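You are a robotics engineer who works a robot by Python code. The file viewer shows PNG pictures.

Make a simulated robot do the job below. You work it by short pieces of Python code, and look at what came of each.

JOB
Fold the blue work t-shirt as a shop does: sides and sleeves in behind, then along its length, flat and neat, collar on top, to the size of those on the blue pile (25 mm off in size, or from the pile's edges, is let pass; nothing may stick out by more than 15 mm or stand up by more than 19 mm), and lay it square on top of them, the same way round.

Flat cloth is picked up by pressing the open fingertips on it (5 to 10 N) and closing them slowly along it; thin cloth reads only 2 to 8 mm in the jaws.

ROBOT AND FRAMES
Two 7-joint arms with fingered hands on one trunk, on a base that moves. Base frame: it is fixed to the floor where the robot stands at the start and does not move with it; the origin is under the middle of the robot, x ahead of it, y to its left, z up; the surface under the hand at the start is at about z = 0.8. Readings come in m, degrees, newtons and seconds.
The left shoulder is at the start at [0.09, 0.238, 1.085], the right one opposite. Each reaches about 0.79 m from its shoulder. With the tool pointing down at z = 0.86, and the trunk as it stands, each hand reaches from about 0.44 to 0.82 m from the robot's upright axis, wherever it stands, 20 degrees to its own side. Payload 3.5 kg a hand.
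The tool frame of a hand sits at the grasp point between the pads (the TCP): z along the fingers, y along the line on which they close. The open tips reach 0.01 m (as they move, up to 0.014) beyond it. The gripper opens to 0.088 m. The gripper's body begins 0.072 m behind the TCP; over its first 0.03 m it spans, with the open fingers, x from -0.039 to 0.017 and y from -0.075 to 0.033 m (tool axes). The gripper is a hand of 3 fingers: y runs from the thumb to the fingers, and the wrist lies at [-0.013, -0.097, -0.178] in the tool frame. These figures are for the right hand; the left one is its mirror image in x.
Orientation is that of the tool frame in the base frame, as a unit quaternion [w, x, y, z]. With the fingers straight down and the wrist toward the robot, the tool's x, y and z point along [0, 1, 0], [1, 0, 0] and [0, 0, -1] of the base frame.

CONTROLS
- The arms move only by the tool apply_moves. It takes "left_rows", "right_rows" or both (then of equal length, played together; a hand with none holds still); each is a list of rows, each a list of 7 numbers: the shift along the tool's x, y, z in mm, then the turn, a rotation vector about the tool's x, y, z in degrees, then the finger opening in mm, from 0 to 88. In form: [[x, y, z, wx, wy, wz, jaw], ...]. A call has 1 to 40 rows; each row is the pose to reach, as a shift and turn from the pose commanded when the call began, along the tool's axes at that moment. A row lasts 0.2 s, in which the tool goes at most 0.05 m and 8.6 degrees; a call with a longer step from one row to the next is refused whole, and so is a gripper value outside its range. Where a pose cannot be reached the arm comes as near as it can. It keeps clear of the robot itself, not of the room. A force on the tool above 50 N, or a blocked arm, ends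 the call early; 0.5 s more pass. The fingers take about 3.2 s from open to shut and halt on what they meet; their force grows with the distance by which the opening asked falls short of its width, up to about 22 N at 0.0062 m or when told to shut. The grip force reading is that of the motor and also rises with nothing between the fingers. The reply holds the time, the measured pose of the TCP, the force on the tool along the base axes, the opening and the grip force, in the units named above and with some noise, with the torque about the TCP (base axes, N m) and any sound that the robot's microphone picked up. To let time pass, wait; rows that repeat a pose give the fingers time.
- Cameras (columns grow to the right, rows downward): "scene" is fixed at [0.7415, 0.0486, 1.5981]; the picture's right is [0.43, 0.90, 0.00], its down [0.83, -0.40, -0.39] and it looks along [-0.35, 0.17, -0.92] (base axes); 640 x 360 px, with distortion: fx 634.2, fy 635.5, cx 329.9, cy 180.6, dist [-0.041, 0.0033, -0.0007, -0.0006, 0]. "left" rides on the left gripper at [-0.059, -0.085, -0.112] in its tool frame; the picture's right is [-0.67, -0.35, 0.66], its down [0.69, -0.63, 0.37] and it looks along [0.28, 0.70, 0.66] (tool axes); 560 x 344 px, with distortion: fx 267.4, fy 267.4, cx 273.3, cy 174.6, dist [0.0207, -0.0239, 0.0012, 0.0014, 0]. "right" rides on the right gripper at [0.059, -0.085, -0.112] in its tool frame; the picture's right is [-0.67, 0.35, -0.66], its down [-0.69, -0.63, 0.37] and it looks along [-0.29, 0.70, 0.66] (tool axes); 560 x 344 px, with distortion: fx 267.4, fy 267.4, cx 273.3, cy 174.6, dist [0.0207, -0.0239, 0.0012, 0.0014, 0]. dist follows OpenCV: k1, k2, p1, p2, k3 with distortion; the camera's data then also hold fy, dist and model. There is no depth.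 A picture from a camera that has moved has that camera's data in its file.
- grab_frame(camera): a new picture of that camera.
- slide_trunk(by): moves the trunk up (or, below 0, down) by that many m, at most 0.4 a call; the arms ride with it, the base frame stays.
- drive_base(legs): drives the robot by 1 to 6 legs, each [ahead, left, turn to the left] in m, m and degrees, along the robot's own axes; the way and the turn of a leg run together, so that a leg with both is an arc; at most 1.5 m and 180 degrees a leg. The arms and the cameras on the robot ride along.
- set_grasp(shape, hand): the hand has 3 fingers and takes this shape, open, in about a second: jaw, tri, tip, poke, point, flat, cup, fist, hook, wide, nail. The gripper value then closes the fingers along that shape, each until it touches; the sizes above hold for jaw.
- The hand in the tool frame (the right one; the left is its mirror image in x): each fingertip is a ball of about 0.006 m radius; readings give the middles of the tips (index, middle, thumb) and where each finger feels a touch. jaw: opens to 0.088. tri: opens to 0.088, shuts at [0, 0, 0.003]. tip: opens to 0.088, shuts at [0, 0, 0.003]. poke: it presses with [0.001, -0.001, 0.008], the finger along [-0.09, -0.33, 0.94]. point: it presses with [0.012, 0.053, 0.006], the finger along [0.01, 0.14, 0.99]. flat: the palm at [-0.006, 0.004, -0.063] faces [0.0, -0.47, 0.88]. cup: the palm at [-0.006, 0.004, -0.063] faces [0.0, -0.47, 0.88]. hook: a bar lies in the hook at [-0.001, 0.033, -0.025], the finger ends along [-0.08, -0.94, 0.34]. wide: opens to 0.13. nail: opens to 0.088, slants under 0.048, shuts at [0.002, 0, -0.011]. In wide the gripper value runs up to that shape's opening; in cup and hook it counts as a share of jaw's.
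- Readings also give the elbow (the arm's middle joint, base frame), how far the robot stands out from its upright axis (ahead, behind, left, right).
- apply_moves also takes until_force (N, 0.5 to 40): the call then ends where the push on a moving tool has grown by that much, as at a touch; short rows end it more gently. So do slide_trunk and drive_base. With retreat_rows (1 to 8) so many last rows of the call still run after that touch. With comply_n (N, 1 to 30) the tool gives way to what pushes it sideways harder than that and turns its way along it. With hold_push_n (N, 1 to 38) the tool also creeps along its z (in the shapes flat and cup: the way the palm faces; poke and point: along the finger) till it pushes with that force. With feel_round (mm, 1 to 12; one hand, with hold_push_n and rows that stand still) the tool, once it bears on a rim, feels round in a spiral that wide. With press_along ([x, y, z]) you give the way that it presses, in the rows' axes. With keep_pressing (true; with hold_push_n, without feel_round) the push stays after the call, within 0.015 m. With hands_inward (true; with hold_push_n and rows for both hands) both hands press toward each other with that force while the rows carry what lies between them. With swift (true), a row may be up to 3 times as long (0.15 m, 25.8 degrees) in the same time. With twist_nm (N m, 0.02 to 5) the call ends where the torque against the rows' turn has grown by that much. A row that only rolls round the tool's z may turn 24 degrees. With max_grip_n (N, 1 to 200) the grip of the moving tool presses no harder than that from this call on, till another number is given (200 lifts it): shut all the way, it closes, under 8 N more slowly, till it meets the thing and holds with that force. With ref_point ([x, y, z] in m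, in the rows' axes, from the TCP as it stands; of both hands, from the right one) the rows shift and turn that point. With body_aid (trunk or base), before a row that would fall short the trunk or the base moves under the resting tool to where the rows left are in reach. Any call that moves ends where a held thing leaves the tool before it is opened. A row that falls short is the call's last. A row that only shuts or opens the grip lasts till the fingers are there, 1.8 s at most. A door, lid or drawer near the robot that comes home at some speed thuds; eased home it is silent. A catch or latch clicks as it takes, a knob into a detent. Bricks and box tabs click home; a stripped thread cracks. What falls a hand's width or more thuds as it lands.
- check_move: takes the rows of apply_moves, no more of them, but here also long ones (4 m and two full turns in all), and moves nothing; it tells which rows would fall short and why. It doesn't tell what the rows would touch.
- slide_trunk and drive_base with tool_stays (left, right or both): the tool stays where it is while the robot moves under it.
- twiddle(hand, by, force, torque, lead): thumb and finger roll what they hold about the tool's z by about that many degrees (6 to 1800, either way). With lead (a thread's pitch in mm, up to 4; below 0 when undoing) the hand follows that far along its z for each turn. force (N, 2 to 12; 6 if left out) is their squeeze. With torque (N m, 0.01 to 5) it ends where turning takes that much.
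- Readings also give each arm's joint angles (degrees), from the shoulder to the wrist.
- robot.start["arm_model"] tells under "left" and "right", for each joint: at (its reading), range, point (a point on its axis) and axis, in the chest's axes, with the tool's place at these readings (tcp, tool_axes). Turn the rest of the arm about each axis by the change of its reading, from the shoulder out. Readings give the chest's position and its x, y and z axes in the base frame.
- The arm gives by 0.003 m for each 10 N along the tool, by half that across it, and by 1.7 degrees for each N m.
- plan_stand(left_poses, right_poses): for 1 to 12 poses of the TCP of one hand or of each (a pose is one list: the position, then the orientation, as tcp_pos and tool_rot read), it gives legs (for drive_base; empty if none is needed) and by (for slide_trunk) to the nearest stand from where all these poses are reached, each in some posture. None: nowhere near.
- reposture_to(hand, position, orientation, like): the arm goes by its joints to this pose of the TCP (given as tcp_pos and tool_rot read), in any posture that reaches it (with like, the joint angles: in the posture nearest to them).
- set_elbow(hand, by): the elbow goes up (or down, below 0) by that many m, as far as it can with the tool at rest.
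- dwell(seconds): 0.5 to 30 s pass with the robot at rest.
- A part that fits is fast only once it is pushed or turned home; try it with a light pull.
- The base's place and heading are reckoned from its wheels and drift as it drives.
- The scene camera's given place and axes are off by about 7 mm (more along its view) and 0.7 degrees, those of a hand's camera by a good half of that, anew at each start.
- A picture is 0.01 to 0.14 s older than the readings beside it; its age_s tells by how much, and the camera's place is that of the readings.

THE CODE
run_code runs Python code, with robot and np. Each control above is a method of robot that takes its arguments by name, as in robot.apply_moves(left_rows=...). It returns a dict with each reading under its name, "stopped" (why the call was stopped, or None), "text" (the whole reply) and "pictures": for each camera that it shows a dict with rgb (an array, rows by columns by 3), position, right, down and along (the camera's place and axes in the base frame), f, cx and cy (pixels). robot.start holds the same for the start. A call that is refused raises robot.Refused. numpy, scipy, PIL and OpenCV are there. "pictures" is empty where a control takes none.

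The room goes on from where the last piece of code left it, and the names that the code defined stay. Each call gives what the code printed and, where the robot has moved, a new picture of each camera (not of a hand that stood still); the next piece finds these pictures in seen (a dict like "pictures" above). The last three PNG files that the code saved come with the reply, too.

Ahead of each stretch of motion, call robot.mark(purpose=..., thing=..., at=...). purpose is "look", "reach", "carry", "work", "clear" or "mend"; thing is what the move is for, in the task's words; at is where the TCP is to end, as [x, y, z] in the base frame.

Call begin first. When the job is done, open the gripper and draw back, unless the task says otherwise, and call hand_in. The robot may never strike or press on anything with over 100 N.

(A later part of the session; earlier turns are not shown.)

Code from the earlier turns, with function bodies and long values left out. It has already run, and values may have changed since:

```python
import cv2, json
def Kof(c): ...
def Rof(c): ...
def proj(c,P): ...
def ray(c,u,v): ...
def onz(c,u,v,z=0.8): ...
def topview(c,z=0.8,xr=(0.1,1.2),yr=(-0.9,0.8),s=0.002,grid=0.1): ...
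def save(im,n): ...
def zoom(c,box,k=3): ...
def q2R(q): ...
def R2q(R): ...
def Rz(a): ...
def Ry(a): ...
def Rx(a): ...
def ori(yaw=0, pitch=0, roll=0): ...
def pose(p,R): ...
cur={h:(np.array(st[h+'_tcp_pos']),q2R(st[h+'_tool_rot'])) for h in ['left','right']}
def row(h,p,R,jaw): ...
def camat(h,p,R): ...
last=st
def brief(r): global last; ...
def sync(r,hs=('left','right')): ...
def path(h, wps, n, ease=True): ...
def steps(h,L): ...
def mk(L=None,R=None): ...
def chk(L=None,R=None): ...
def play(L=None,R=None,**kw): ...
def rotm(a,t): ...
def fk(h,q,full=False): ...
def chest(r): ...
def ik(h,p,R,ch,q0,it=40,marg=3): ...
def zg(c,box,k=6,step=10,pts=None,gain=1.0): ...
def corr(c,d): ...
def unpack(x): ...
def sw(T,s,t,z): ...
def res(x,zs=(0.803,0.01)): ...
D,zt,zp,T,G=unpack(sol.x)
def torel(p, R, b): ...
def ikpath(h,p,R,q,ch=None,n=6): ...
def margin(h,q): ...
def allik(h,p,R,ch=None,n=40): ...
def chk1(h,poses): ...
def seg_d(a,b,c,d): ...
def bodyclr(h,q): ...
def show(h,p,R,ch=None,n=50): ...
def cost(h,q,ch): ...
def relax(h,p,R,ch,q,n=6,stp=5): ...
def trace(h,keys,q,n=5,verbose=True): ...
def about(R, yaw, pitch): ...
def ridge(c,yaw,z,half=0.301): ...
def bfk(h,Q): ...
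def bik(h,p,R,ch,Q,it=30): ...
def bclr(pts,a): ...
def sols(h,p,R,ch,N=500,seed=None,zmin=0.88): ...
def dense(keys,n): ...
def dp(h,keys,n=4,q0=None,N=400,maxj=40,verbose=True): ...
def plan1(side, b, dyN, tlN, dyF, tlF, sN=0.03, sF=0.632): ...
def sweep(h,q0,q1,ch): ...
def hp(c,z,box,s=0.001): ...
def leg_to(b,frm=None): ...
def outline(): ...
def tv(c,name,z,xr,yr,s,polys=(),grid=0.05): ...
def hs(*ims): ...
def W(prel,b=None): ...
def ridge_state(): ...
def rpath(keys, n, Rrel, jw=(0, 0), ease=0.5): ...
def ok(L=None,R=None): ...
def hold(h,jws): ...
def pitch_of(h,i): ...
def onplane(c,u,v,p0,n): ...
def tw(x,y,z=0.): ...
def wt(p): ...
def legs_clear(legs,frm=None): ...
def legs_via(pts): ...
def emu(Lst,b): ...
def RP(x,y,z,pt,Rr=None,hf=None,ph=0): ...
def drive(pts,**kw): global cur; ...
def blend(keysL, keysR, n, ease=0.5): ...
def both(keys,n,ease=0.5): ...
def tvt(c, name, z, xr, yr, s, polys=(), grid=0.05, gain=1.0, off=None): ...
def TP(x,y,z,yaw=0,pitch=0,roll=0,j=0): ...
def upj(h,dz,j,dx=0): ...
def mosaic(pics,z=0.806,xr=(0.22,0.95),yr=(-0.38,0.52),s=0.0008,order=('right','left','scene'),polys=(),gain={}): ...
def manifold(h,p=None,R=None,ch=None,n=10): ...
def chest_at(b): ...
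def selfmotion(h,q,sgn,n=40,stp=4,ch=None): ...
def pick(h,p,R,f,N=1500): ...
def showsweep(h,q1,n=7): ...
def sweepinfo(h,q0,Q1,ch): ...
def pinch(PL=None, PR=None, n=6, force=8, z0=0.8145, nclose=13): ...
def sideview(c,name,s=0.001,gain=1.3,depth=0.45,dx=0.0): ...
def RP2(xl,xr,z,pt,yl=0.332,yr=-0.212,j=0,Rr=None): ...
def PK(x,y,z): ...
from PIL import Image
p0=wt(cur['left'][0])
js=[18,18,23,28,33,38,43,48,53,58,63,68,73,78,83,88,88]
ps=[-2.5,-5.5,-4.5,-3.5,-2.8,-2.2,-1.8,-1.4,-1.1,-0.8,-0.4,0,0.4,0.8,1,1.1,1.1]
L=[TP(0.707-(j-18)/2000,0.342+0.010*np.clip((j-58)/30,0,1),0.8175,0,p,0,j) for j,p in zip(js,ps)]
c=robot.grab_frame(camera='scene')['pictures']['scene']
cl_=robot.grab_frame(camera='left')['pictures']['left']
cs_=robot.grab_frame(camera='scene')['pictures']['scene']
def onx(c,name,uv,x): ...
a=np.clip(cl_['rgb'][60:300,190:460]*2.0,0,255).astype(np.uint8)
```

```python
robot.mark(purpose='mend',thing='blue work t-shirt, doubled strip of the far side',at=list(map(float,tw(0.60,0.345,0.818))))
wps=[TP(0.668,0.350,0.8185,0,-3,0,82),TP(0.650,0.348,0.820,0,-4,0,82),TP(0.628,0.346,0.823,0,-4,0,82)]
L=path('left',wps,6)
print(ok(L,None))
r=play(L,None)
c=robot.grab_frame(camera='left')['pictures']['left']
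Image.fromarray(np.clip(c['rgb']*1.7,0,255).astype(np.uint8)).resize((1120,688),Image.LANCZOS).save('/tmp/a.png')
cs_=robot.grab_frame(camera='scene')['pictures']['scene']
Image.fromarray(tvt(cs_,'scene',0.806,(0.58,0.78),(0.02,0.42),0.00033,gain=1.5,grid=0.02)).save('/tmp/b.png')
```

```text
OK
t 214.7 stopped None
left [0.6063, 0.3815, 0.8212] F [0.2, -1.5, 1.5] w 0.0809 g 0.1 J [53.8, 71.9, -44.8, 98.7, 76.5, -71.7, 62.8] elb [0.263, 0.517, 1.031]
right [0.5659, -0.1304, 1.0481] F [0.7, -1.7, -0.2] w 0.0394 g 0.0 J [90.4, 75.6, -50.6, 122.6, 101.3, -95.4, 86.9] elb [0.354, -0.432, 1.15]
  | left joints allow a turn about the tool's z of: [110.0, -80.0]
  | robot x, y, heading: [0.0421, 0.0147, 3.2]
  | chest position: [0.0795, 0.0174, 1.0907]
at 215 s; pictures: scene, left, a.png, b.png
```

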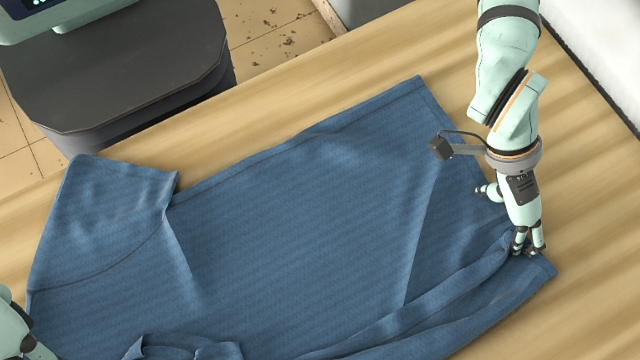

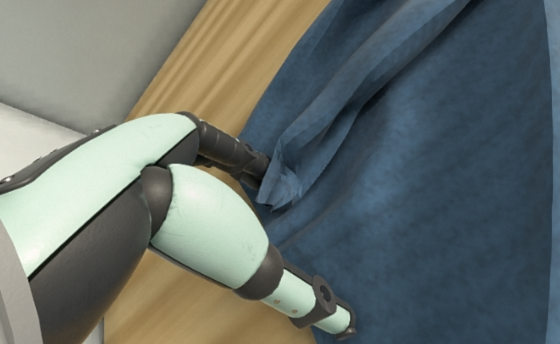

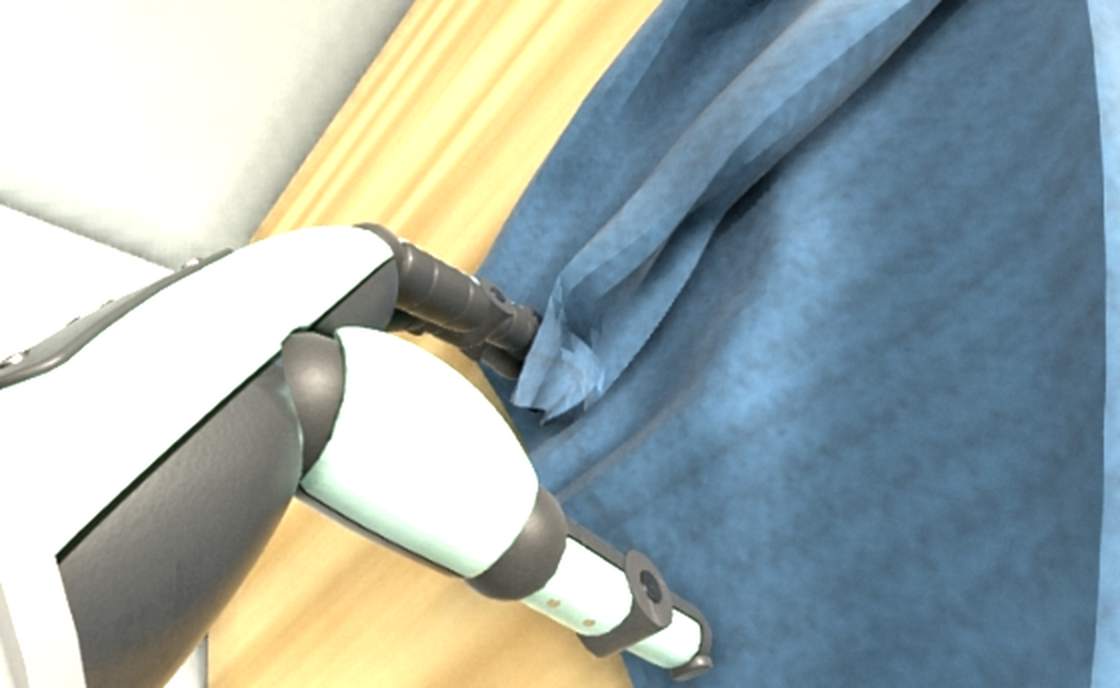

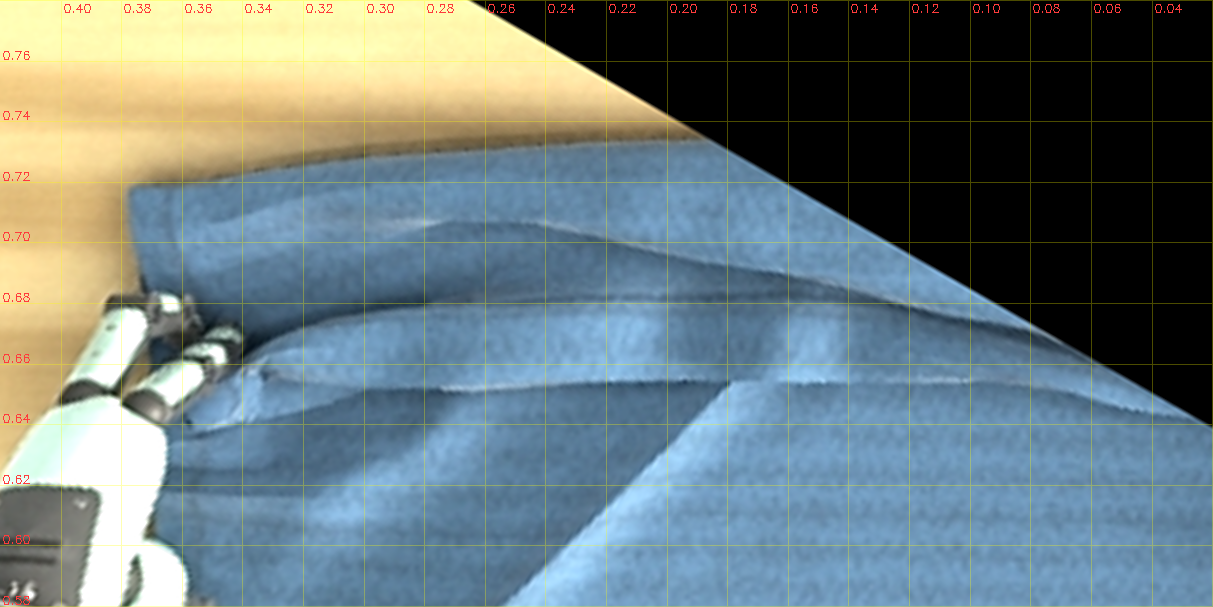

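```python
def avg(k,n=6):
    cs=[robot.grab_frame(camera=k)['pictures'][k] for i in range(n)]
    c=dict(cs[0]); c['rgb']=np.mean([x['rgb'].astype(float) for x in cs],0); return c
def enh(a,lo=None,hi=None):
    g=a.astype(float); b=g[...,2]; m=(g[...,2]>g[...,0]*1.25)
    lo=lo or np.percentile(b[m],0.5); hi=hi or np.percentile(b[m],99.8)
    return np.clip((b-lo)/(hi-lo)*255,0,255).astype(np.uint8)
cl_=avg('left'); cs_=avg('scene')
Image.fromarray(enh(cv2.resize(cl_['rgb'][0:270,220:490],None,fx=4,fy=4,interpolation=cv2.INTER_CUBIC))).save('/tmp/a.png')
Image.fromarray(enh(cv2.resize(cs_['rgb'][190:360,290:570],None,fx=4.5,fy=4.5,interpolation=cv2.INTER_CUBIC))).save('/tmp/b.png')
cr_=avg('right')
Image.fromarray(enh(cv2.resize(cr_['rgb'][0:200,0:170],None,fx=5,fy=5,interpolation=cv2.INTER_CUBIC))).save('/tmp/c.png')
print(last.get('time_s'))
```

```text
214.7
at 215 s; pictures: a.png, b.png, c.png
```

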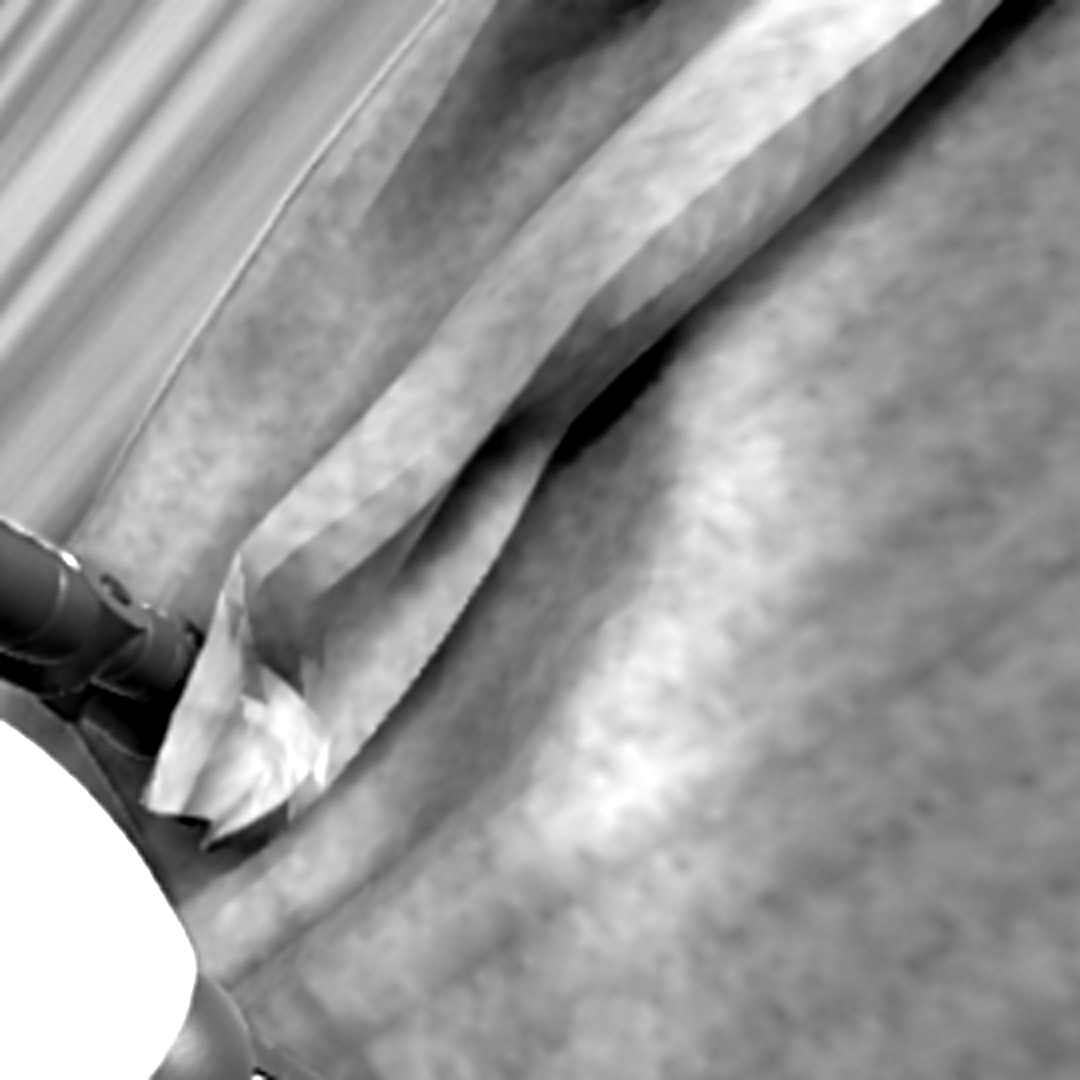

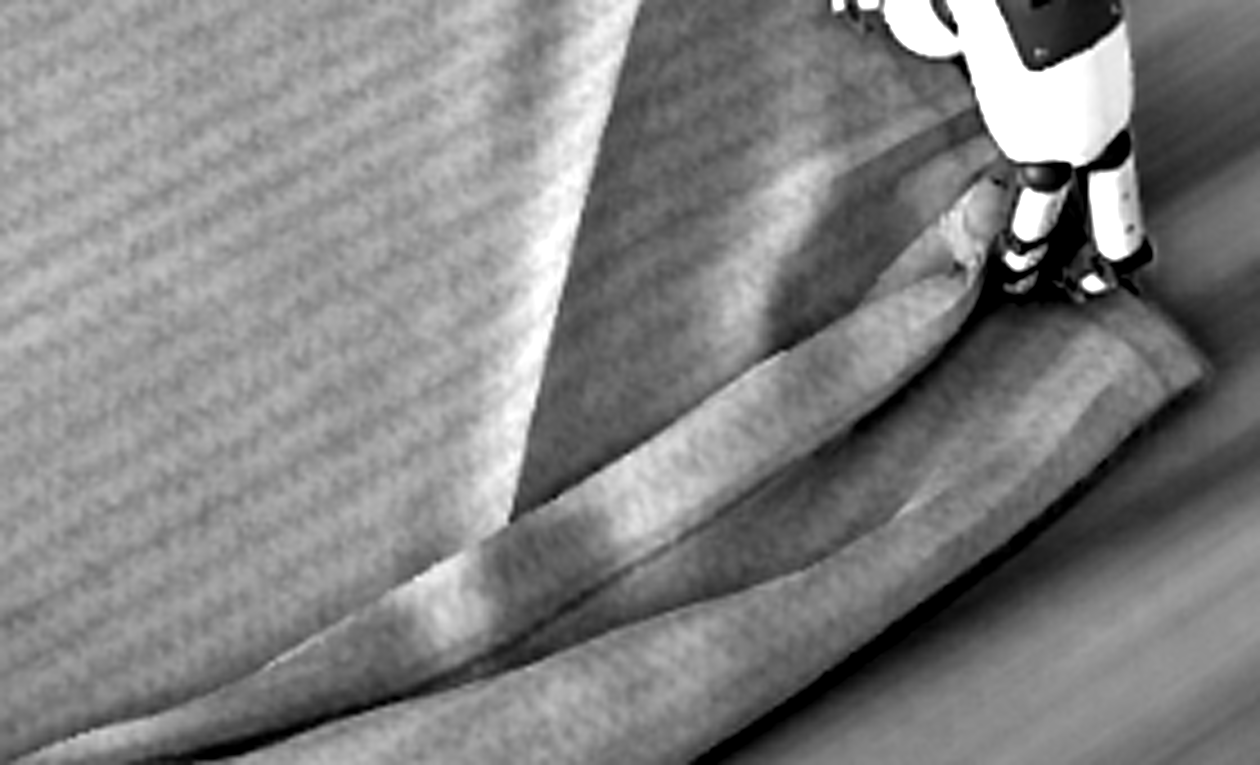

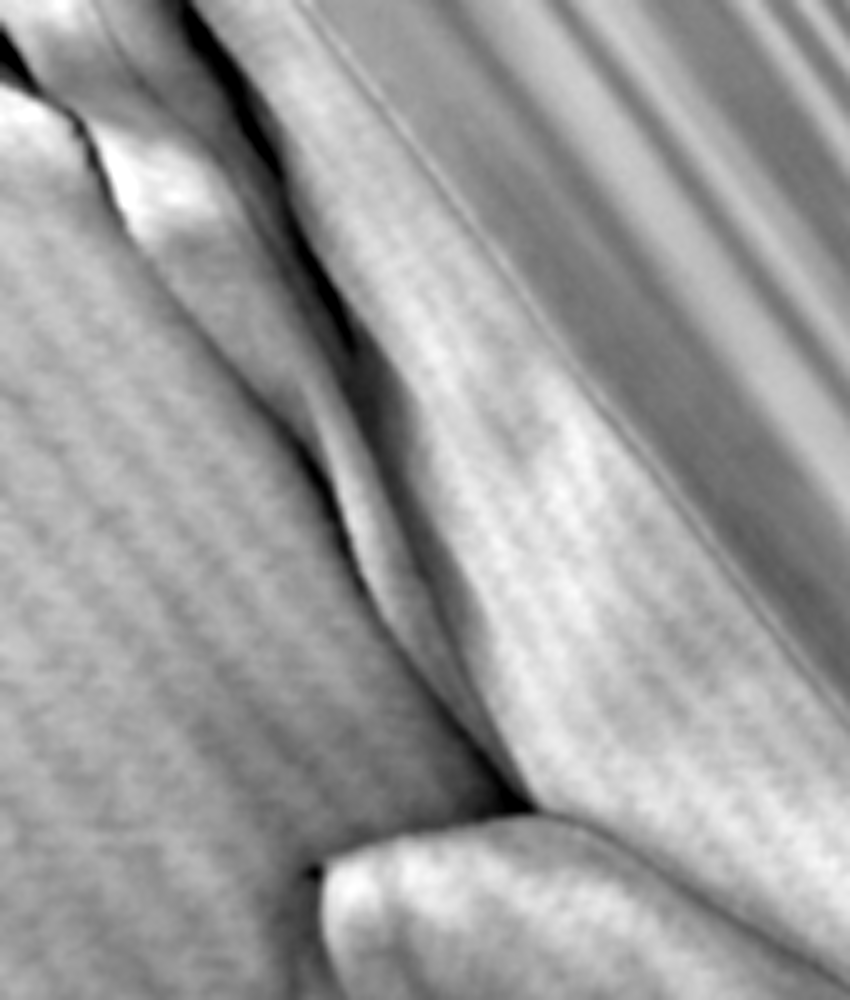

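```python
def tri(c1,n1,uv1,c2,n2,uv2):
    a=corr(c1,D[n1]); b=corr(c2,D[n2]); d1=ray(a,*uv1); d2=ray(b,*uv2)
    t=np.linalg.lstsq(np.c_[d1,-d2],b['position']-a['position'],rcond=None)[0]
    p=a['position']+t[0]*d1; q=b['position']+t[1]*d2
    return wt((p+q)/2).round(4),round(np.linalg.norm(p-q),4)
zl=lambda u,v:(220+u/4-0.4,v/4-0.4); zs=lambda u,v:(290+u/4.5-0.4,190+v/4.5-0.4)
print(tri(cl_,'left',zl(240,555),cs_,'scene',zs(978,275)))
print(tri(cl_,'left',zl(145,805),cs_,'scene',zs(1008,185)))
print(tri(cl_,'left',zl(205,845),cs_,'scene',zs(990,175)))
print(tri(cl_,'left',zl(330,780),cs_,'scene',zs(940,218)))
print(robot.start['arm_model']['left'])
```

```text
(array([0.6645, 0.321 , 0.8374]), np.float64(0.0046))
(array([0.6463, 0.3508, 0.8324]), np.float64(0.004))
(array([0.6403, 0.3507, 0.8237]), np.float64(0.0019))
(array([0.6423, 0.3342, 0.8119]), np.float64(0.0002))
{'at': [49.73, 103.0, -15.13, 130.03, 110.24, -87.1, 78.24], 'range': [[-66.0, 170.0], [-23.0, 147.0], [-147.0, 147.0], [2.0, 144.0], [-164.0, 164.0], [-164.0, 164.0], [-172.0, 172.0]], 'point': [[0.0364, 0.1718, 0.0008], [0.0515, 0.2371, 0.0077], [0.0565, 0.3244, 0.0303], [0.0917, 0.5228, 0.0988], [0.1625, 0.4707, 0.1374], [0.2778, 0.3221, 0.1863], [0.3197, 0.3222, 0.1507]], 'axis': [[0.0012, -0.955, -0.2966], [0.6442, -0.2261, 0.7307], [-0.0548, -0.9665, -0.2508], [0.5682, 0.1764, -0.8037], [-0.5934, 0.7645, -0.2518], [-0.9302, -0.1742, -0.3232], [-0.7623, -0.0017, 0.6473]], 'slides': [False, False, False, False, False, False, False], 'tcp': [0.4113, 0.3099, 0.034], 'tool_axes': [[0.0011, 1.0, 0.0039], [0.9757, -0.0019, 0.2192], [0.2192, 0.0036, -0.9757]]}
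at 215 s; pictures: none, as the robot has not moved
```

```python
for P in [TP(0.645,0.353,0.816,0,30),TP(0.645,0.353,0.816,12,30),TP(0.71,0.34,0.895,5,10)]:
    print('--'); manifold('left',P[0],P[1],n=7)
robot.mark(purpose='mend',thing='blue work t-shirt, far hem corner',at=list(map(float,tw(0.657,0.351,0.816))))
L=[TP(0.628,0.346,0.818,0,-4,0,81),TP(0.628,0.346,0.816,0,-4,0,81),TP(0.628,0.346,0.8155,0,-4,0,81),TP(0.628,0.346,0.8155,0,-4,0,81)]
L+=[TP(0.628+0.029*t,0.346+0.005*t,0.8155,0,-4,0,81) for t in (0.1,0.3,0.5,0.7,0.9,1)]
r=play(L,None,hold_push_n=5)
print(wt(cur['left'][0]))
def shots(xr=(0.58,0.78),yr=(0.02,0.42),s=0.00033):
    global cl_,cs_
    cl_=avg('left',3); cs_=avg('scene',3)
    Image.fromarray(np.clip(cl_['rgb']*1.7,0,255).astype(np.uint8)).resize((1120,688),Image.LANCZOS).save('/tmp/a.png')
    Image.fromarray(tvt(cs_,'scene',0.806,xr,yr,s,gain=1.5,grid=0.02)).save('/tmp/b.png')
shots()
```

```text
--
   [ 110.   69. -145.  106.   -7.  -58.  169.] [0.33 0.47 1.17] 2
   [  82.   81. -105.  108.   -4.  -49.  139.] [0.27 0.52 1.11] 33
   [ 52.  80. -65. 107.   4. -45. 113.] [0.23 0.53 1.05] 37
   [ 34.  71. -39. 107.  13. -44.  90.] [0.21 0.53 0.99] 37
   [ 24.  58. -19. 106.  22. -46.  66.] [0.19 0.5  0.92] 38
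   [ 20.  42.  -4. 106.  30. -51.  41.] [0.18 0.45 0.86] 38
   [ 27.   6.  26. 106.  38. -67.  -1.] [0.21 0.29 0.8 ] 29
--
   [ 111.   64. -145.  109.   14.  -70.  169.] [0.35 0.45 1.17] 2
   [  86.   77. -108.  110.   13.  -67.  143.] [0.3  0.5  1.11] 29
   [ 59.  76. -72. 110.  14. -66. 123.] [0.26 0.52 1.05] 34
   [ 39.  69. -45. 109.  15. -65. 105.] [0.23 0.52 0.99] 35
   [ 29.  58. -26. 108.  16. -64.  87.] [0.2  0.5  0.93] 36
   [ 23.  41.  -9. 108.  17. -64.  64.] [0.19 0.45 0.86] 36
   [ 26.   5.  20. 108.  18. -64.  17.] [0.2  0.29 0.8 ] 28
--
   [ 126.   62. -146.   89.   56.  -21.  104.] [0.34 0.42 1.23] 1
   [ 107.   73. -112.   90.   66.  -39.   83.] [0.32 0.47 1.17] 35
   [ 86.  74. -80.  90.  68. -52.  75.] [0.31 0.49 1.12] 54
   [ 70.  70. -56.  90.  67. -63.  69.] [0.3  0.5  1.07] 54
   [ 57.  60. -32.  89.  64. -76.  61.] [0.3  0.48 1.  ] 55
   [ 51.  47. -13.  89.  58. -87.  53.] [0.31 0.45 0.95] 55
   [  54.   15.   23.   89.   36. -102.   27.] [0.34 0.31 0.89] 38
t 217.2 stopped None
left [0.6356, 0.3876, 0.817] F [-3.0, -2.6, 6.6] w 0.0789 g 0.1 J [56.7, 67.4, -45.3, 90.0, 76.9, -70.7, 57.1] elb [0.282, 0.504, 1.021]
right [0.5656, -0.1308, 1.0482] F [0.7, -1.8, -0.4] w 0.0394 g 0.1 J [90.4, 75.6, -50.6, 122.6, 101.2, -95.3, 86.9] elb [0.355, -0.431, 1.15]
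  | left joints allow a turn about the tool's z of: [90.0, -90.0]
  | robot x, y, heading: [0.0421, 0.0147, 3.2]
  | chest position: [0.0789, 0.0169, 1.0907]
[0.65655187 0.35094268 0.817     ]
at 217 s; pictures: scene, left, a.png, b.png
```

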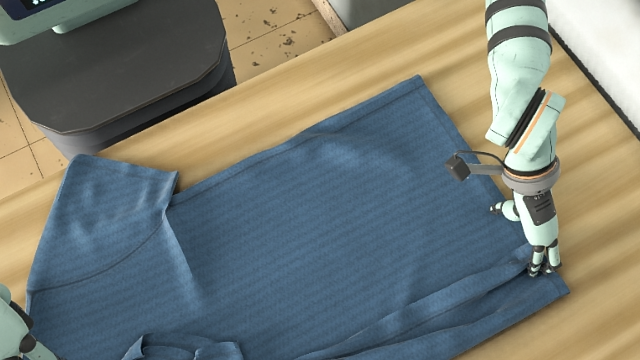

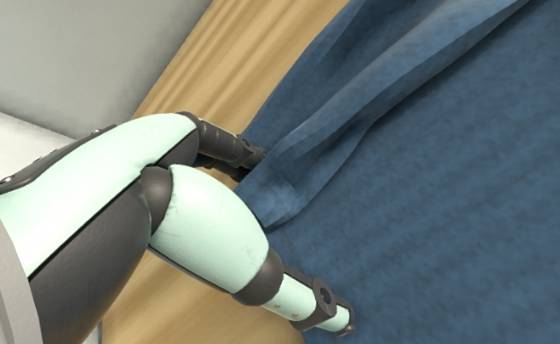

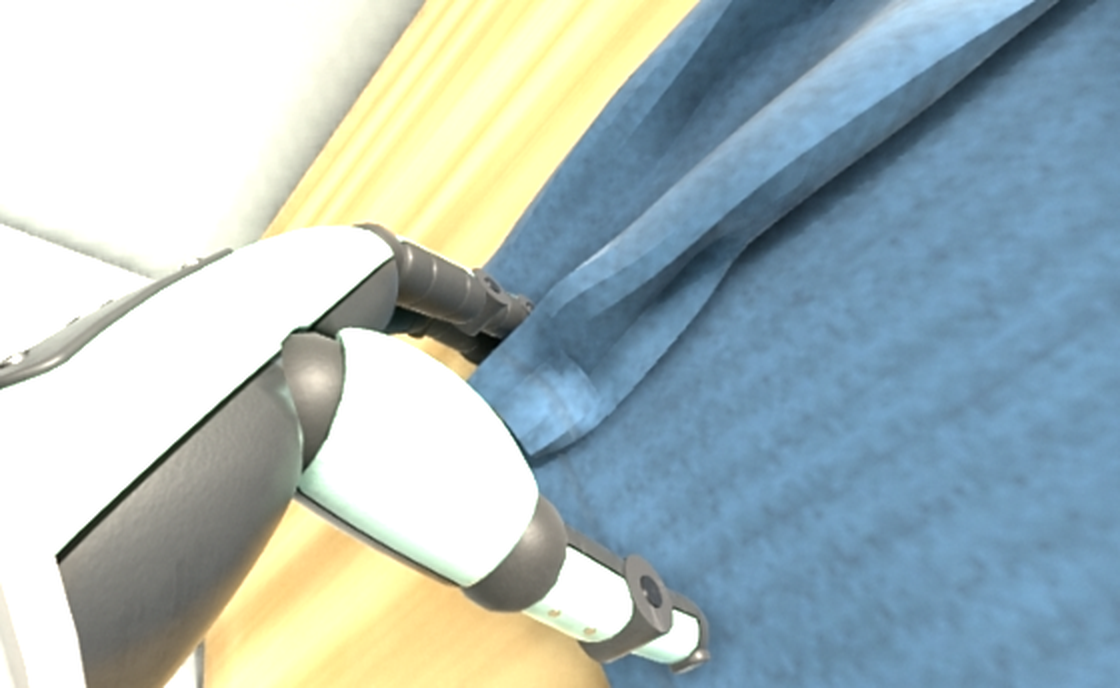

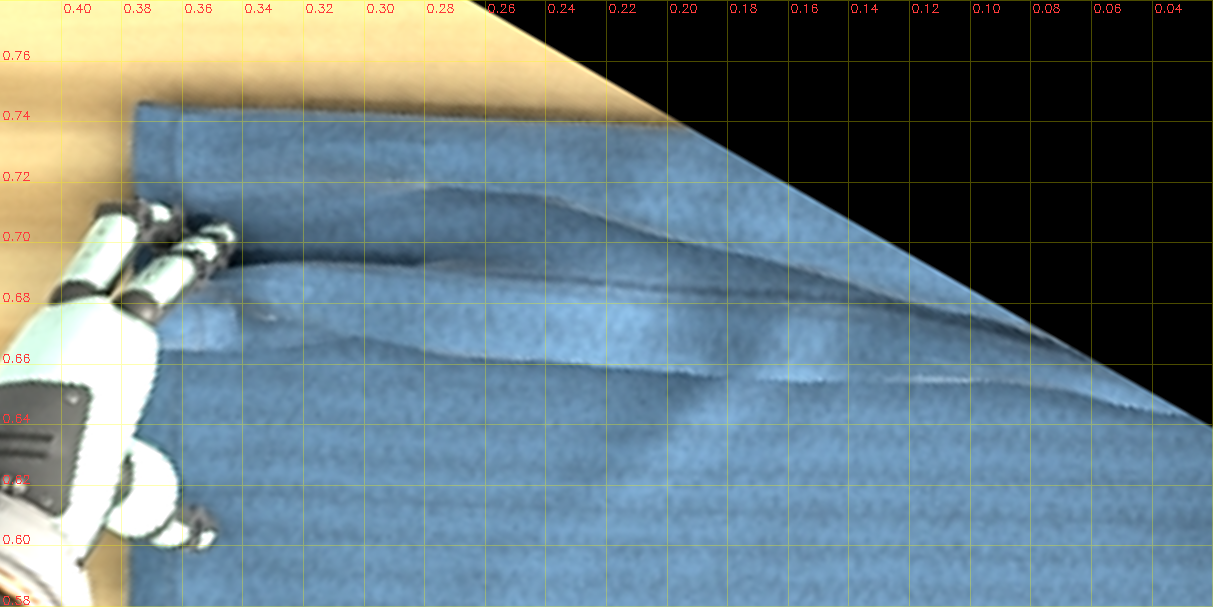

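```python
for b in [(-0.03,-0.03,3.2),(-0.05,-0.04,3.2)]:
  for P in [TP(0.645,0.353,0.816,0,30),TP(0.705,0.343,0.89,0,15)]:
    print('--',b); manifold('left',P[0],P[1],ch=chest_at(b),n=7)
robot.mark(purpose='mend',thing='blue work t-shirt, far side seam at the hem',at=list(map(float,tw(0.688,0.348,0.829))))
js=np.r_[np.linspace(79,0,16)[1:],0,0]
L=[]
for i,j in enumerate(js):
    t=min(1,(i+1)/5); fx=0.703+0.002*t-0.010*(1-j/79)
    L.append(TP(fx-j/2000-0.0065,0.351-0.003*t,0.817+0.012*t,0,-4*(1-t),0,j))
r=play(L,None)
shots()
```

```text
-- (-0.03, -0.03, 3.2)
   [ 103.   66. -137.   84.  -18.  -39.  171.] [0.27 0.41 1.14] 1
   [  81.   74. -101.   85.  -10.  -31.  137.] [0.23 0.45 1.09] 35
   [ 61.  73. -69.  85.   4. -28. 105.] [0.2  0.47 1.04] 59
   [ 46.  66. -44.  84.  19. -29.  76.] [0.18 0.46 0.99] 60
   [ 37.  56. -24.  84.  31. -34.  51.] [0.17 0.45 0.94] 60
   [ 61.  -6.  70.  85.  32. -71. -41.] [0.27 0.17 0.89] 17
   [ 39.  14.  29.  84.  41. -59.  -9.] [0.2  0.28 0.84] 37
-- (-0.03, -0.03, 3.2)
   [ 116.   55. -146.   64.  133.   -2.   15.] [0.3  0.36 1.19] 1
   [ 101.   65. -112.   65.   86.  -20.   48.] [0.28 0.4  1.14] 35
   [ 86.  66. -83.  65.  79. -33.  44.] [0.27 0.42 1.1 ] 63
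   [ 74.  63. -60.  65.  74. -43.  40.] [0.26 0.43 1.06] 63
   [ 65.  56. -37.  64.  68. -54.  34.] [0.26 0.42 1.02] 62
   [ 78.   6.  68.  65.   8. -79. -21.] [0.33 0.21 0.97] 29
   [ 61.  23.  25.  64.  37. -79.   7.] [0.29 0.3  0.93] 46
-- (-0.05, -0.04, 3.2)
   [  99.   65. -133.   78.  -22.  -34.  171.] [0.25 0.4  1.13] 1
   [ 80.  71. -99.  78. -12. -26. 136.] [0.22 0.44 1.08] 36
   [ 63.  70. -70.  78.   5. -23. 102.] [0.19 0.45 1.04] 66
   [ 50.  64. -46.  78.  22. -25.  71.] [0.18 0.45 0.99] 66
   [ 41.  55. -26.  77.  35. -30.  45.] [0.17 0.43 0.94] 67
   [ 37.  43.  -7.  77.  41. -38.  23.] [0.16 0.39 0.9 ] 66
   [ 42.  16.  29.  77.  41. -56. -12.] [0.2  0.28 0.85] 39
-- (-0.05, -0.04, 3.2)
   [ 110.   54. -141.   54.  162.   -8.  -13.] [0.29 0.35 1.16] 2
   [  98.   60. -109.   54.  104.  -20.   28.] [0.27 0.38 1.13] 38
   [ 87.  61. -83.  55.  89. -32.  31.] [0.26 0.4  1.09] 53
   [ 77.  59. -61.  54.  80. -41.  30.] [0.26 0.4  1.06] 52
   [ 69.  53. -39.  54.  71. -51.  26.] [0.26 0.39 1.02] 52
   [ 65.  45. -17.  54.  61. -60.  21.] [0.26 0.37 0.99] 52
   [ 66.  24.  26.  54.  35. -73.   2.] [0.29 0.29 0.96] 47
t 221.8 stopped None
left [0.6677, 0.3876, 0.8277] F [0.7, 0.9, 0.7] w 0.0 g 21.6 J [59.3, 64.1, -44.5, 83.9, 75.6, -68.1, 52.8] elb [0.297, 0.492, 1.018]
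right [0.566, -0.1304, 1.048] F [0.1, -1.1, -0.6] w 0.0394 g 0.1 J [90.4, 75.6, -50.6, 122.7, 101.3, -95.4, 87.0] elb [0.354, -0.432, 1.15]
  | left joints allow a turn about the tool's z of: [80.0, -100.0]
  | robot x, y, heading: [0.0421, 0.0147, 3.2]
  | chest position: [0.0798, 0.0173, 1.0906]
at 222 s; pictures: scene, left, a.png, b.png
```

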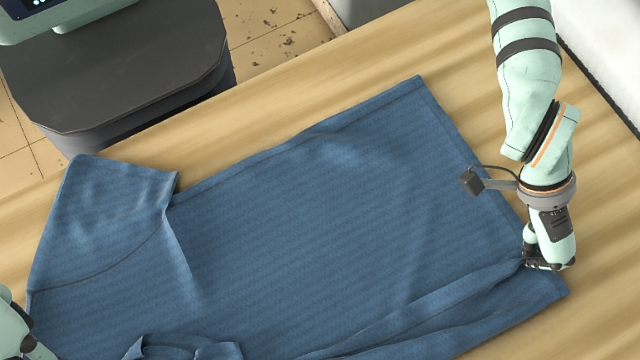

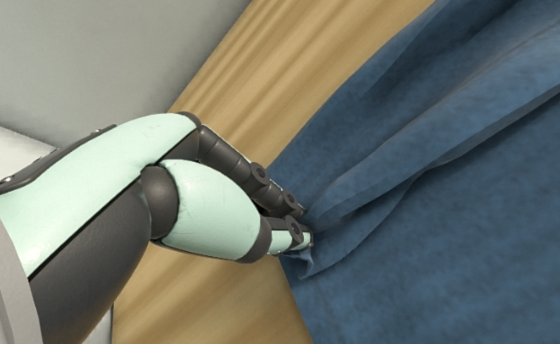

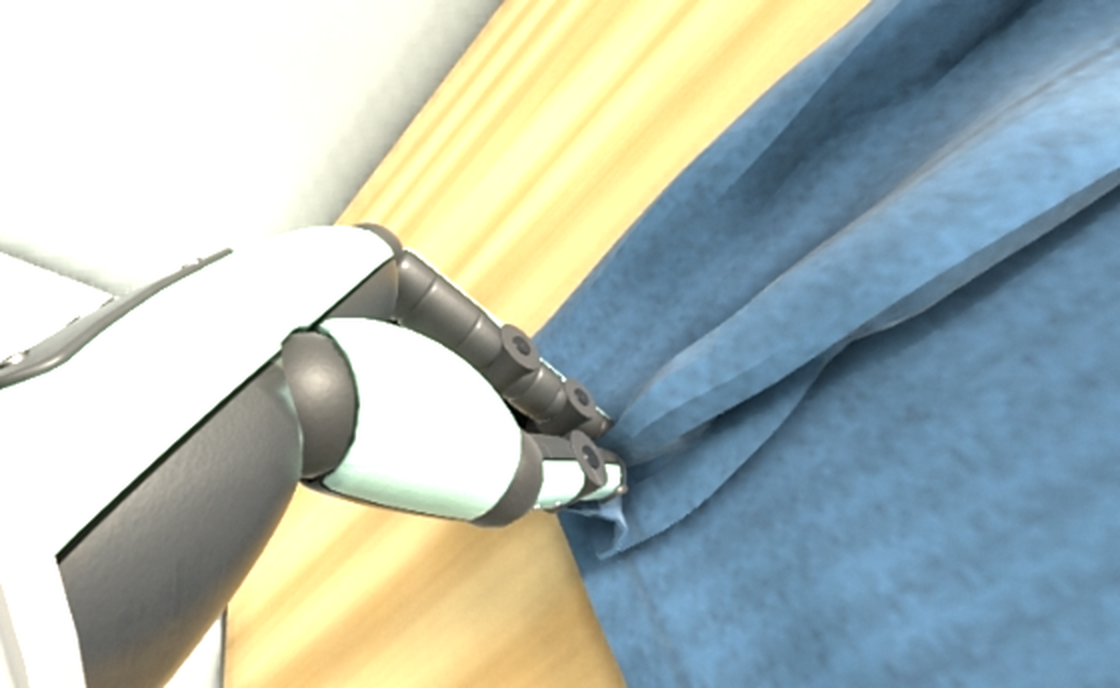

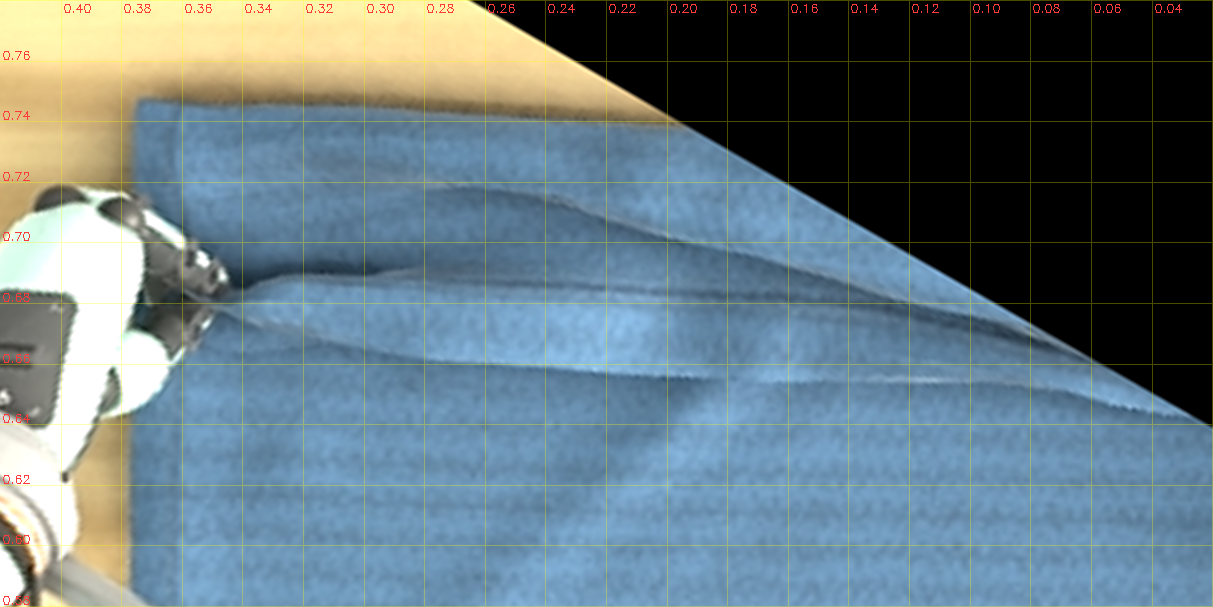

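```python
robot.mark(purpose='mend',thing='blue work t-shirt, far side flap',at=list(map(float,tw(0.70,0.346,0.89))))
L=path('left',[TP(0.694,0.349,0.86,0,7,0,0),TP(0.70,0.346,0.89,0,15,0,0)],7)
r=play(L,None)
shots()
```

```text
t 223.7 stopped None
left [0.68, 0.3866, 0.8885] F [1.3, 0.4, 3.0] w 0.0 g 22.0 J [55.5, 69.0, -38.9, 94.4, 61.9, -60.3, 60.0] elb [0.275, 0.51, 1.027]
right [0.5661, -0.1304, 1.048] F [0.1, -1.0, -0.6] w 0.0394 g 0.1 J [90.4, 75.6, -50.6, 122.7, 101.3, -95.4, 86.9] elb [0.354, -0.432, 1.15]
  | left joints allow a turn about the tool's z of: [110.0, -130.0]
  | robot x, y, heading: [0.0421, 0.0147, 3.2]
  | chest position: [0.0797, 0.0173, 1.0906]
at 224 s; pictures: scene, left, a.png, b.png
```

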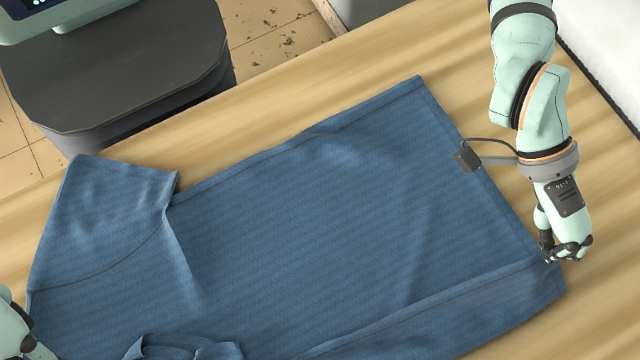

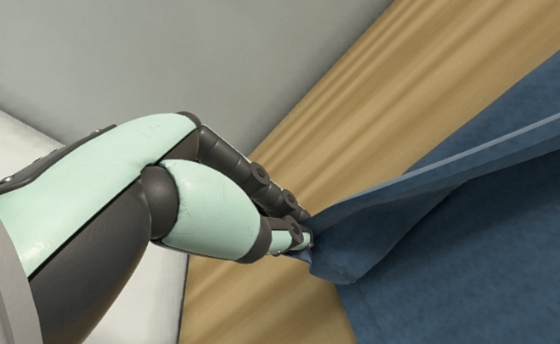

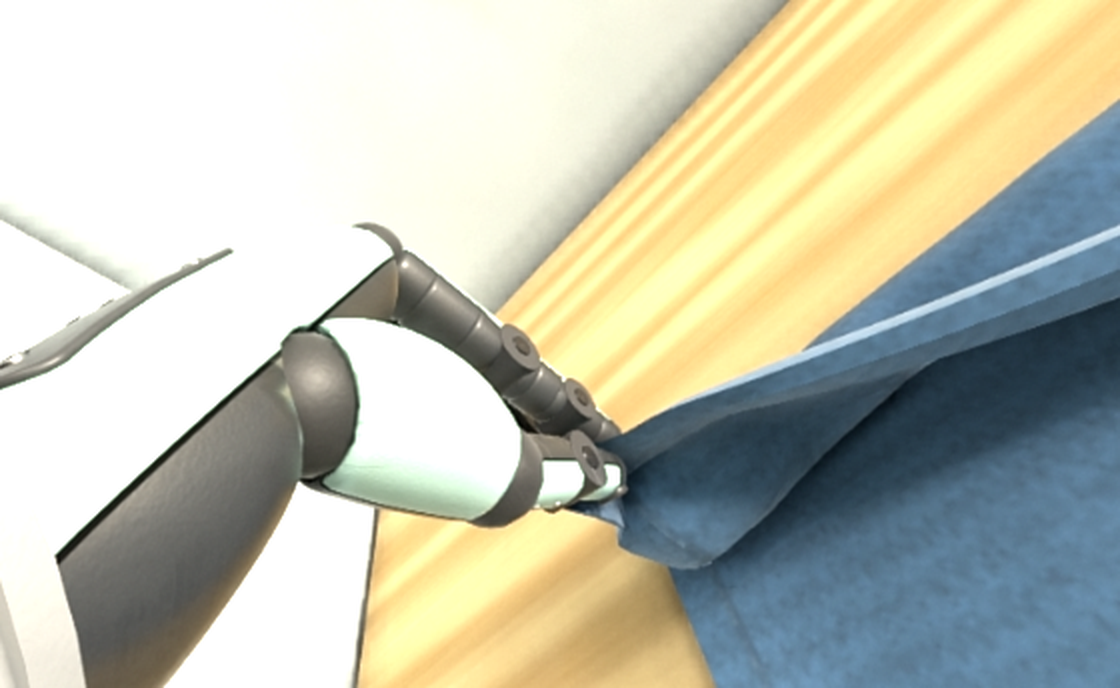

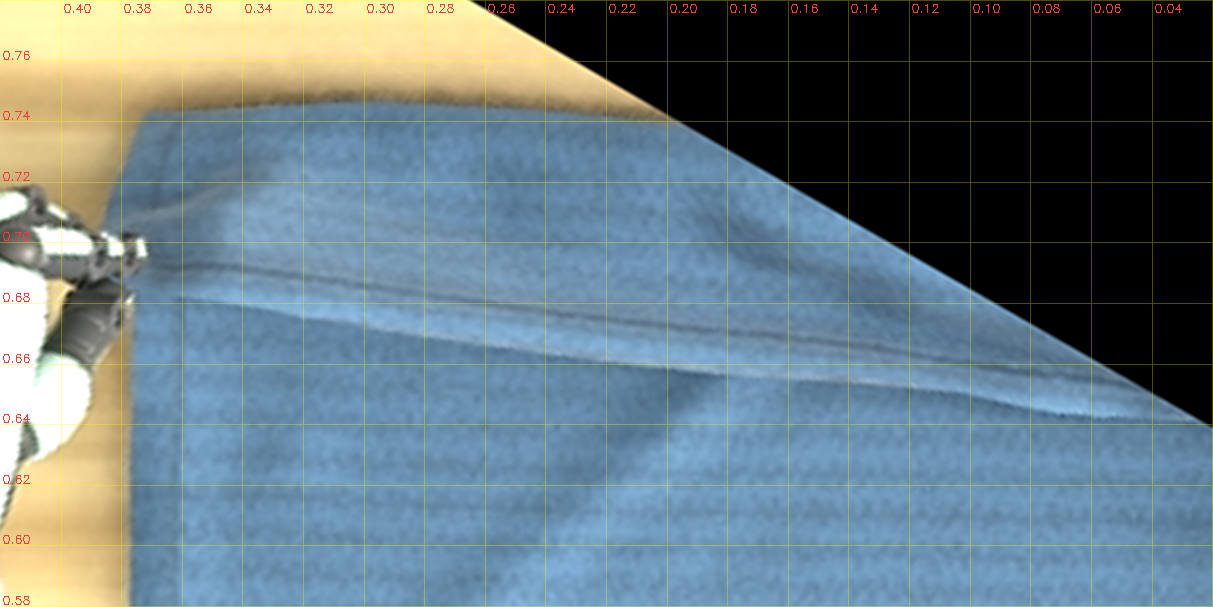

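```python
robot.mark(purpose='mend',thing='blue work t-shirt, far side flap',at=list(map(float,tw(0.648,0.353,0.816))))
r=drive([(-0.02,-0.02,3.2)],tool_stays='left')
print(wt(cur['left'][0]))
L=path('left',[TP(0.675,0.350,0.868,0,22,0,0),TP(0.656,0.353,0.842,0,30,0,0),TP(0.647,0.354,0.819,0,35,0,0)],9)
o=ok(L,None); print(o)
if o=='OK' and not r['stopped']: r=play(L,None)
shots()
```

```text
t 226.0 stopped None
left [0.6786, 0.386, 0.8878] F [0.2, -2.0, 1.5] w 0.0 g 21.7 J [63.8, 61.1, -40.6, 71.8, 68.2, -54.0, 40.9] elb [0.253, 0.443, 1.025]
right [0.5029, -0.1656, 1.0476] F [-0.5, 0.3, -0.4] w 0.0394 g 0.1 J [90.4, 75.6, -50.6, 122.7, 101.3, -95.4, 87.0] elb [0.291, -0.467, 1.15]
  | robot x, y, heading: [-0.0213, -0.0252, 3.4]
  | chest position: [0.0166, -0.0179, 1.0906]
[0.699392   0.34690746 0.8878    ]
OK
t 228.1 stopped None
left [0.6252, 0.39, 0.8194] F [-0.7, -2.1, 2.8] w 0.0 g 22.0 J [33.3, 56.6, -23.2, 89.1, 18.2, -31.8, 60.8] elb [0.162, 0.459, 0.931]
right [0.5025, -0.1656, 1.0481] F [-0.6, 0.4, -0.7] w 0.0394 g 0.1 J [90.4, 75.6, -50.6, 122.6, 101.3, -95.3, 86.9] elb [0.291, -0.467, 1.15]
  | left joints allow a turn about the tool's z of: [300.0, -160.0]
  | robot x, y, heading: [-0.0212, -0.0252, 3.4]
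  | chest position: [0.0159, -0.018, 1.0907]
at 228 s; pictures: scene, right, left, a.png, b.png
```

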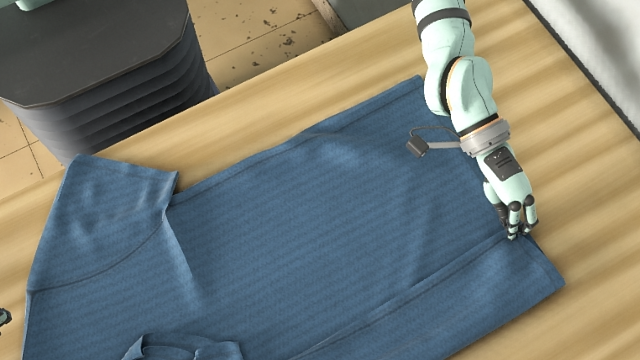

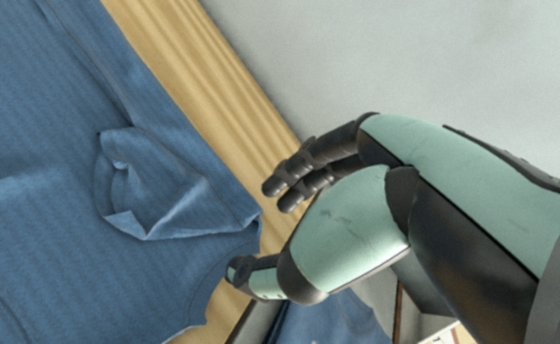

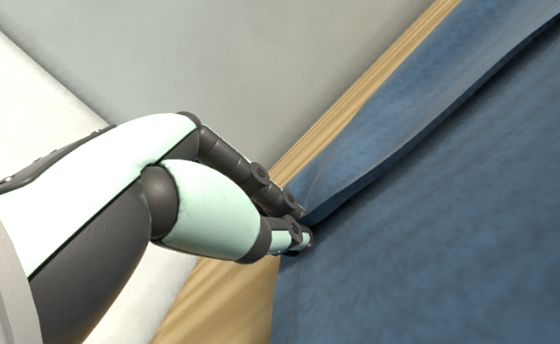

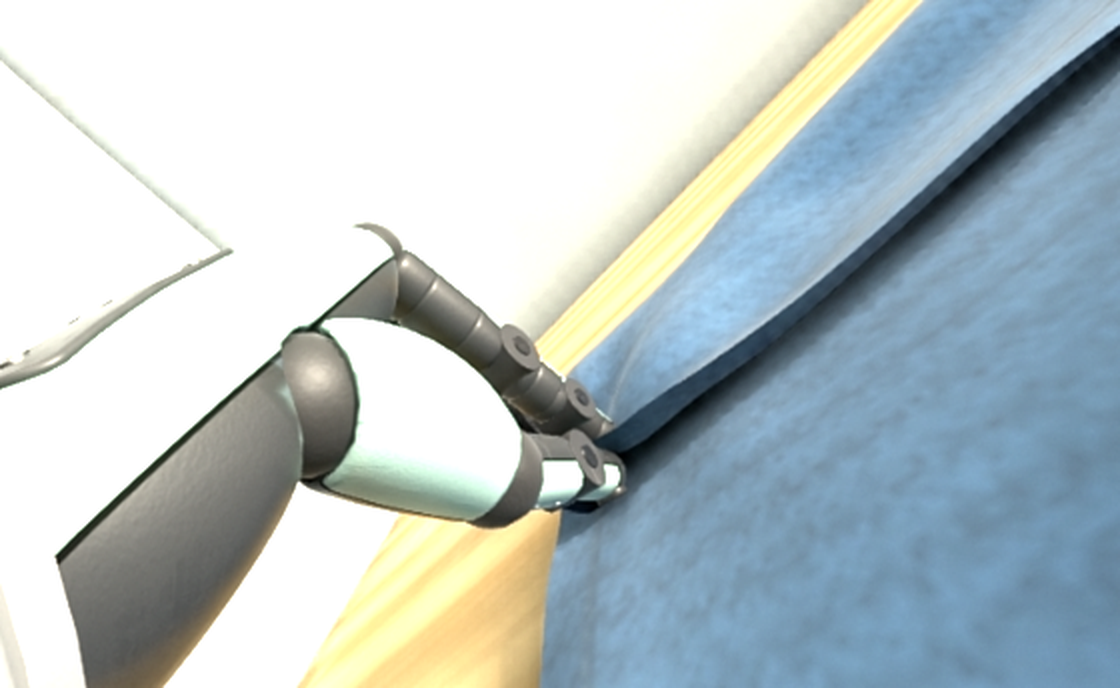

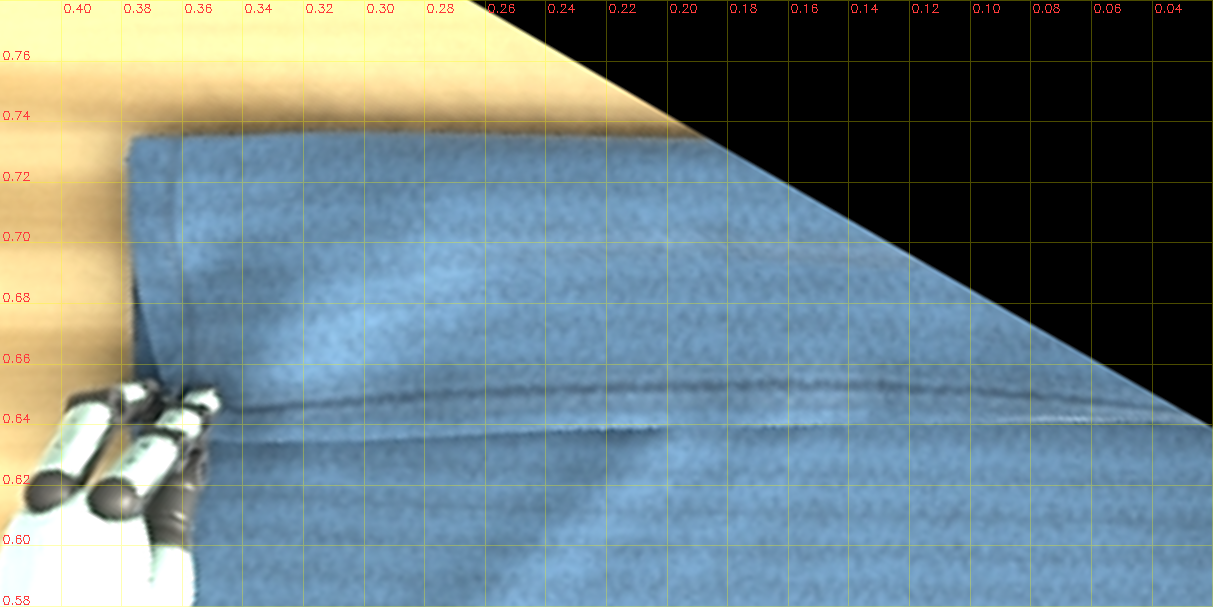

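```python
robot.mark(purpose='clear',thing='blue work t-shirt, far side flap',at=list(map(float,tw(0.585,0.36,0.90))))
L=[TP(0.647,0.357,0.819,0,35,0,0),TP(0.647,0.358,0.819,0,35,0,0)]
for j in (5,10,15,20):
    L.append(TP(0.647+0.82*j/2000,0.358,0.819+0.57*j/2000,0,35,0,j))
L+=[TP(0.648,0.358,0.827,0,35,0,22),TP(0.635,0.358,0.832,0,33,0,24),TP(0.618,0.359,0.845,0,28,0,24),TP(0.60,0.36,0.868,0,21,0,24),TP(0.588,0.36,0.89,0,14,0,24),TP(0.585,0.36,0.90,0,10,0,24)]
print(ok(L,None))
r=play(L,None)
shots((0.22,0.80),(-0.35,0.45),0.0007)
cr_=avg('right',3)
Image.fromarray(tvt(cr_,'right',0.805,(0.3,0.80),(-0.40,0.25),0.0006,gain=1.5)).save('/tmp/c.png')
```

```text
OK
t 230.9 stopped None
left [0.5634, 0.3928, 0.9007] F [-2.5, 1.5, 0.3] w 0.0252 g 0.1 J [48.7, 80.6, -34.4, 101.1, 73.0, -59.9, 56.0] elb [0.165, 0.503, 1.059]
right [0.5027, -0.1655, 1.0478] F [0.0, 1.0, -0.6] w 0.0394 g 0.1 J [90.5, 75.6, -50.6, 122.6, 101.4, -95.4, 86.9] elb [0.291, -0.467, 1.15]
  | left joints allow a turn about the tool's z of: [130.0, -80.0]
  | robot x, y, heading: [-0.0212, -0.0252, 3.4]
  | chest position: [0.0163, -0.0179, 1.0901]
at 231 s; pictures: scene, left, a.png, b.png, c.png
```

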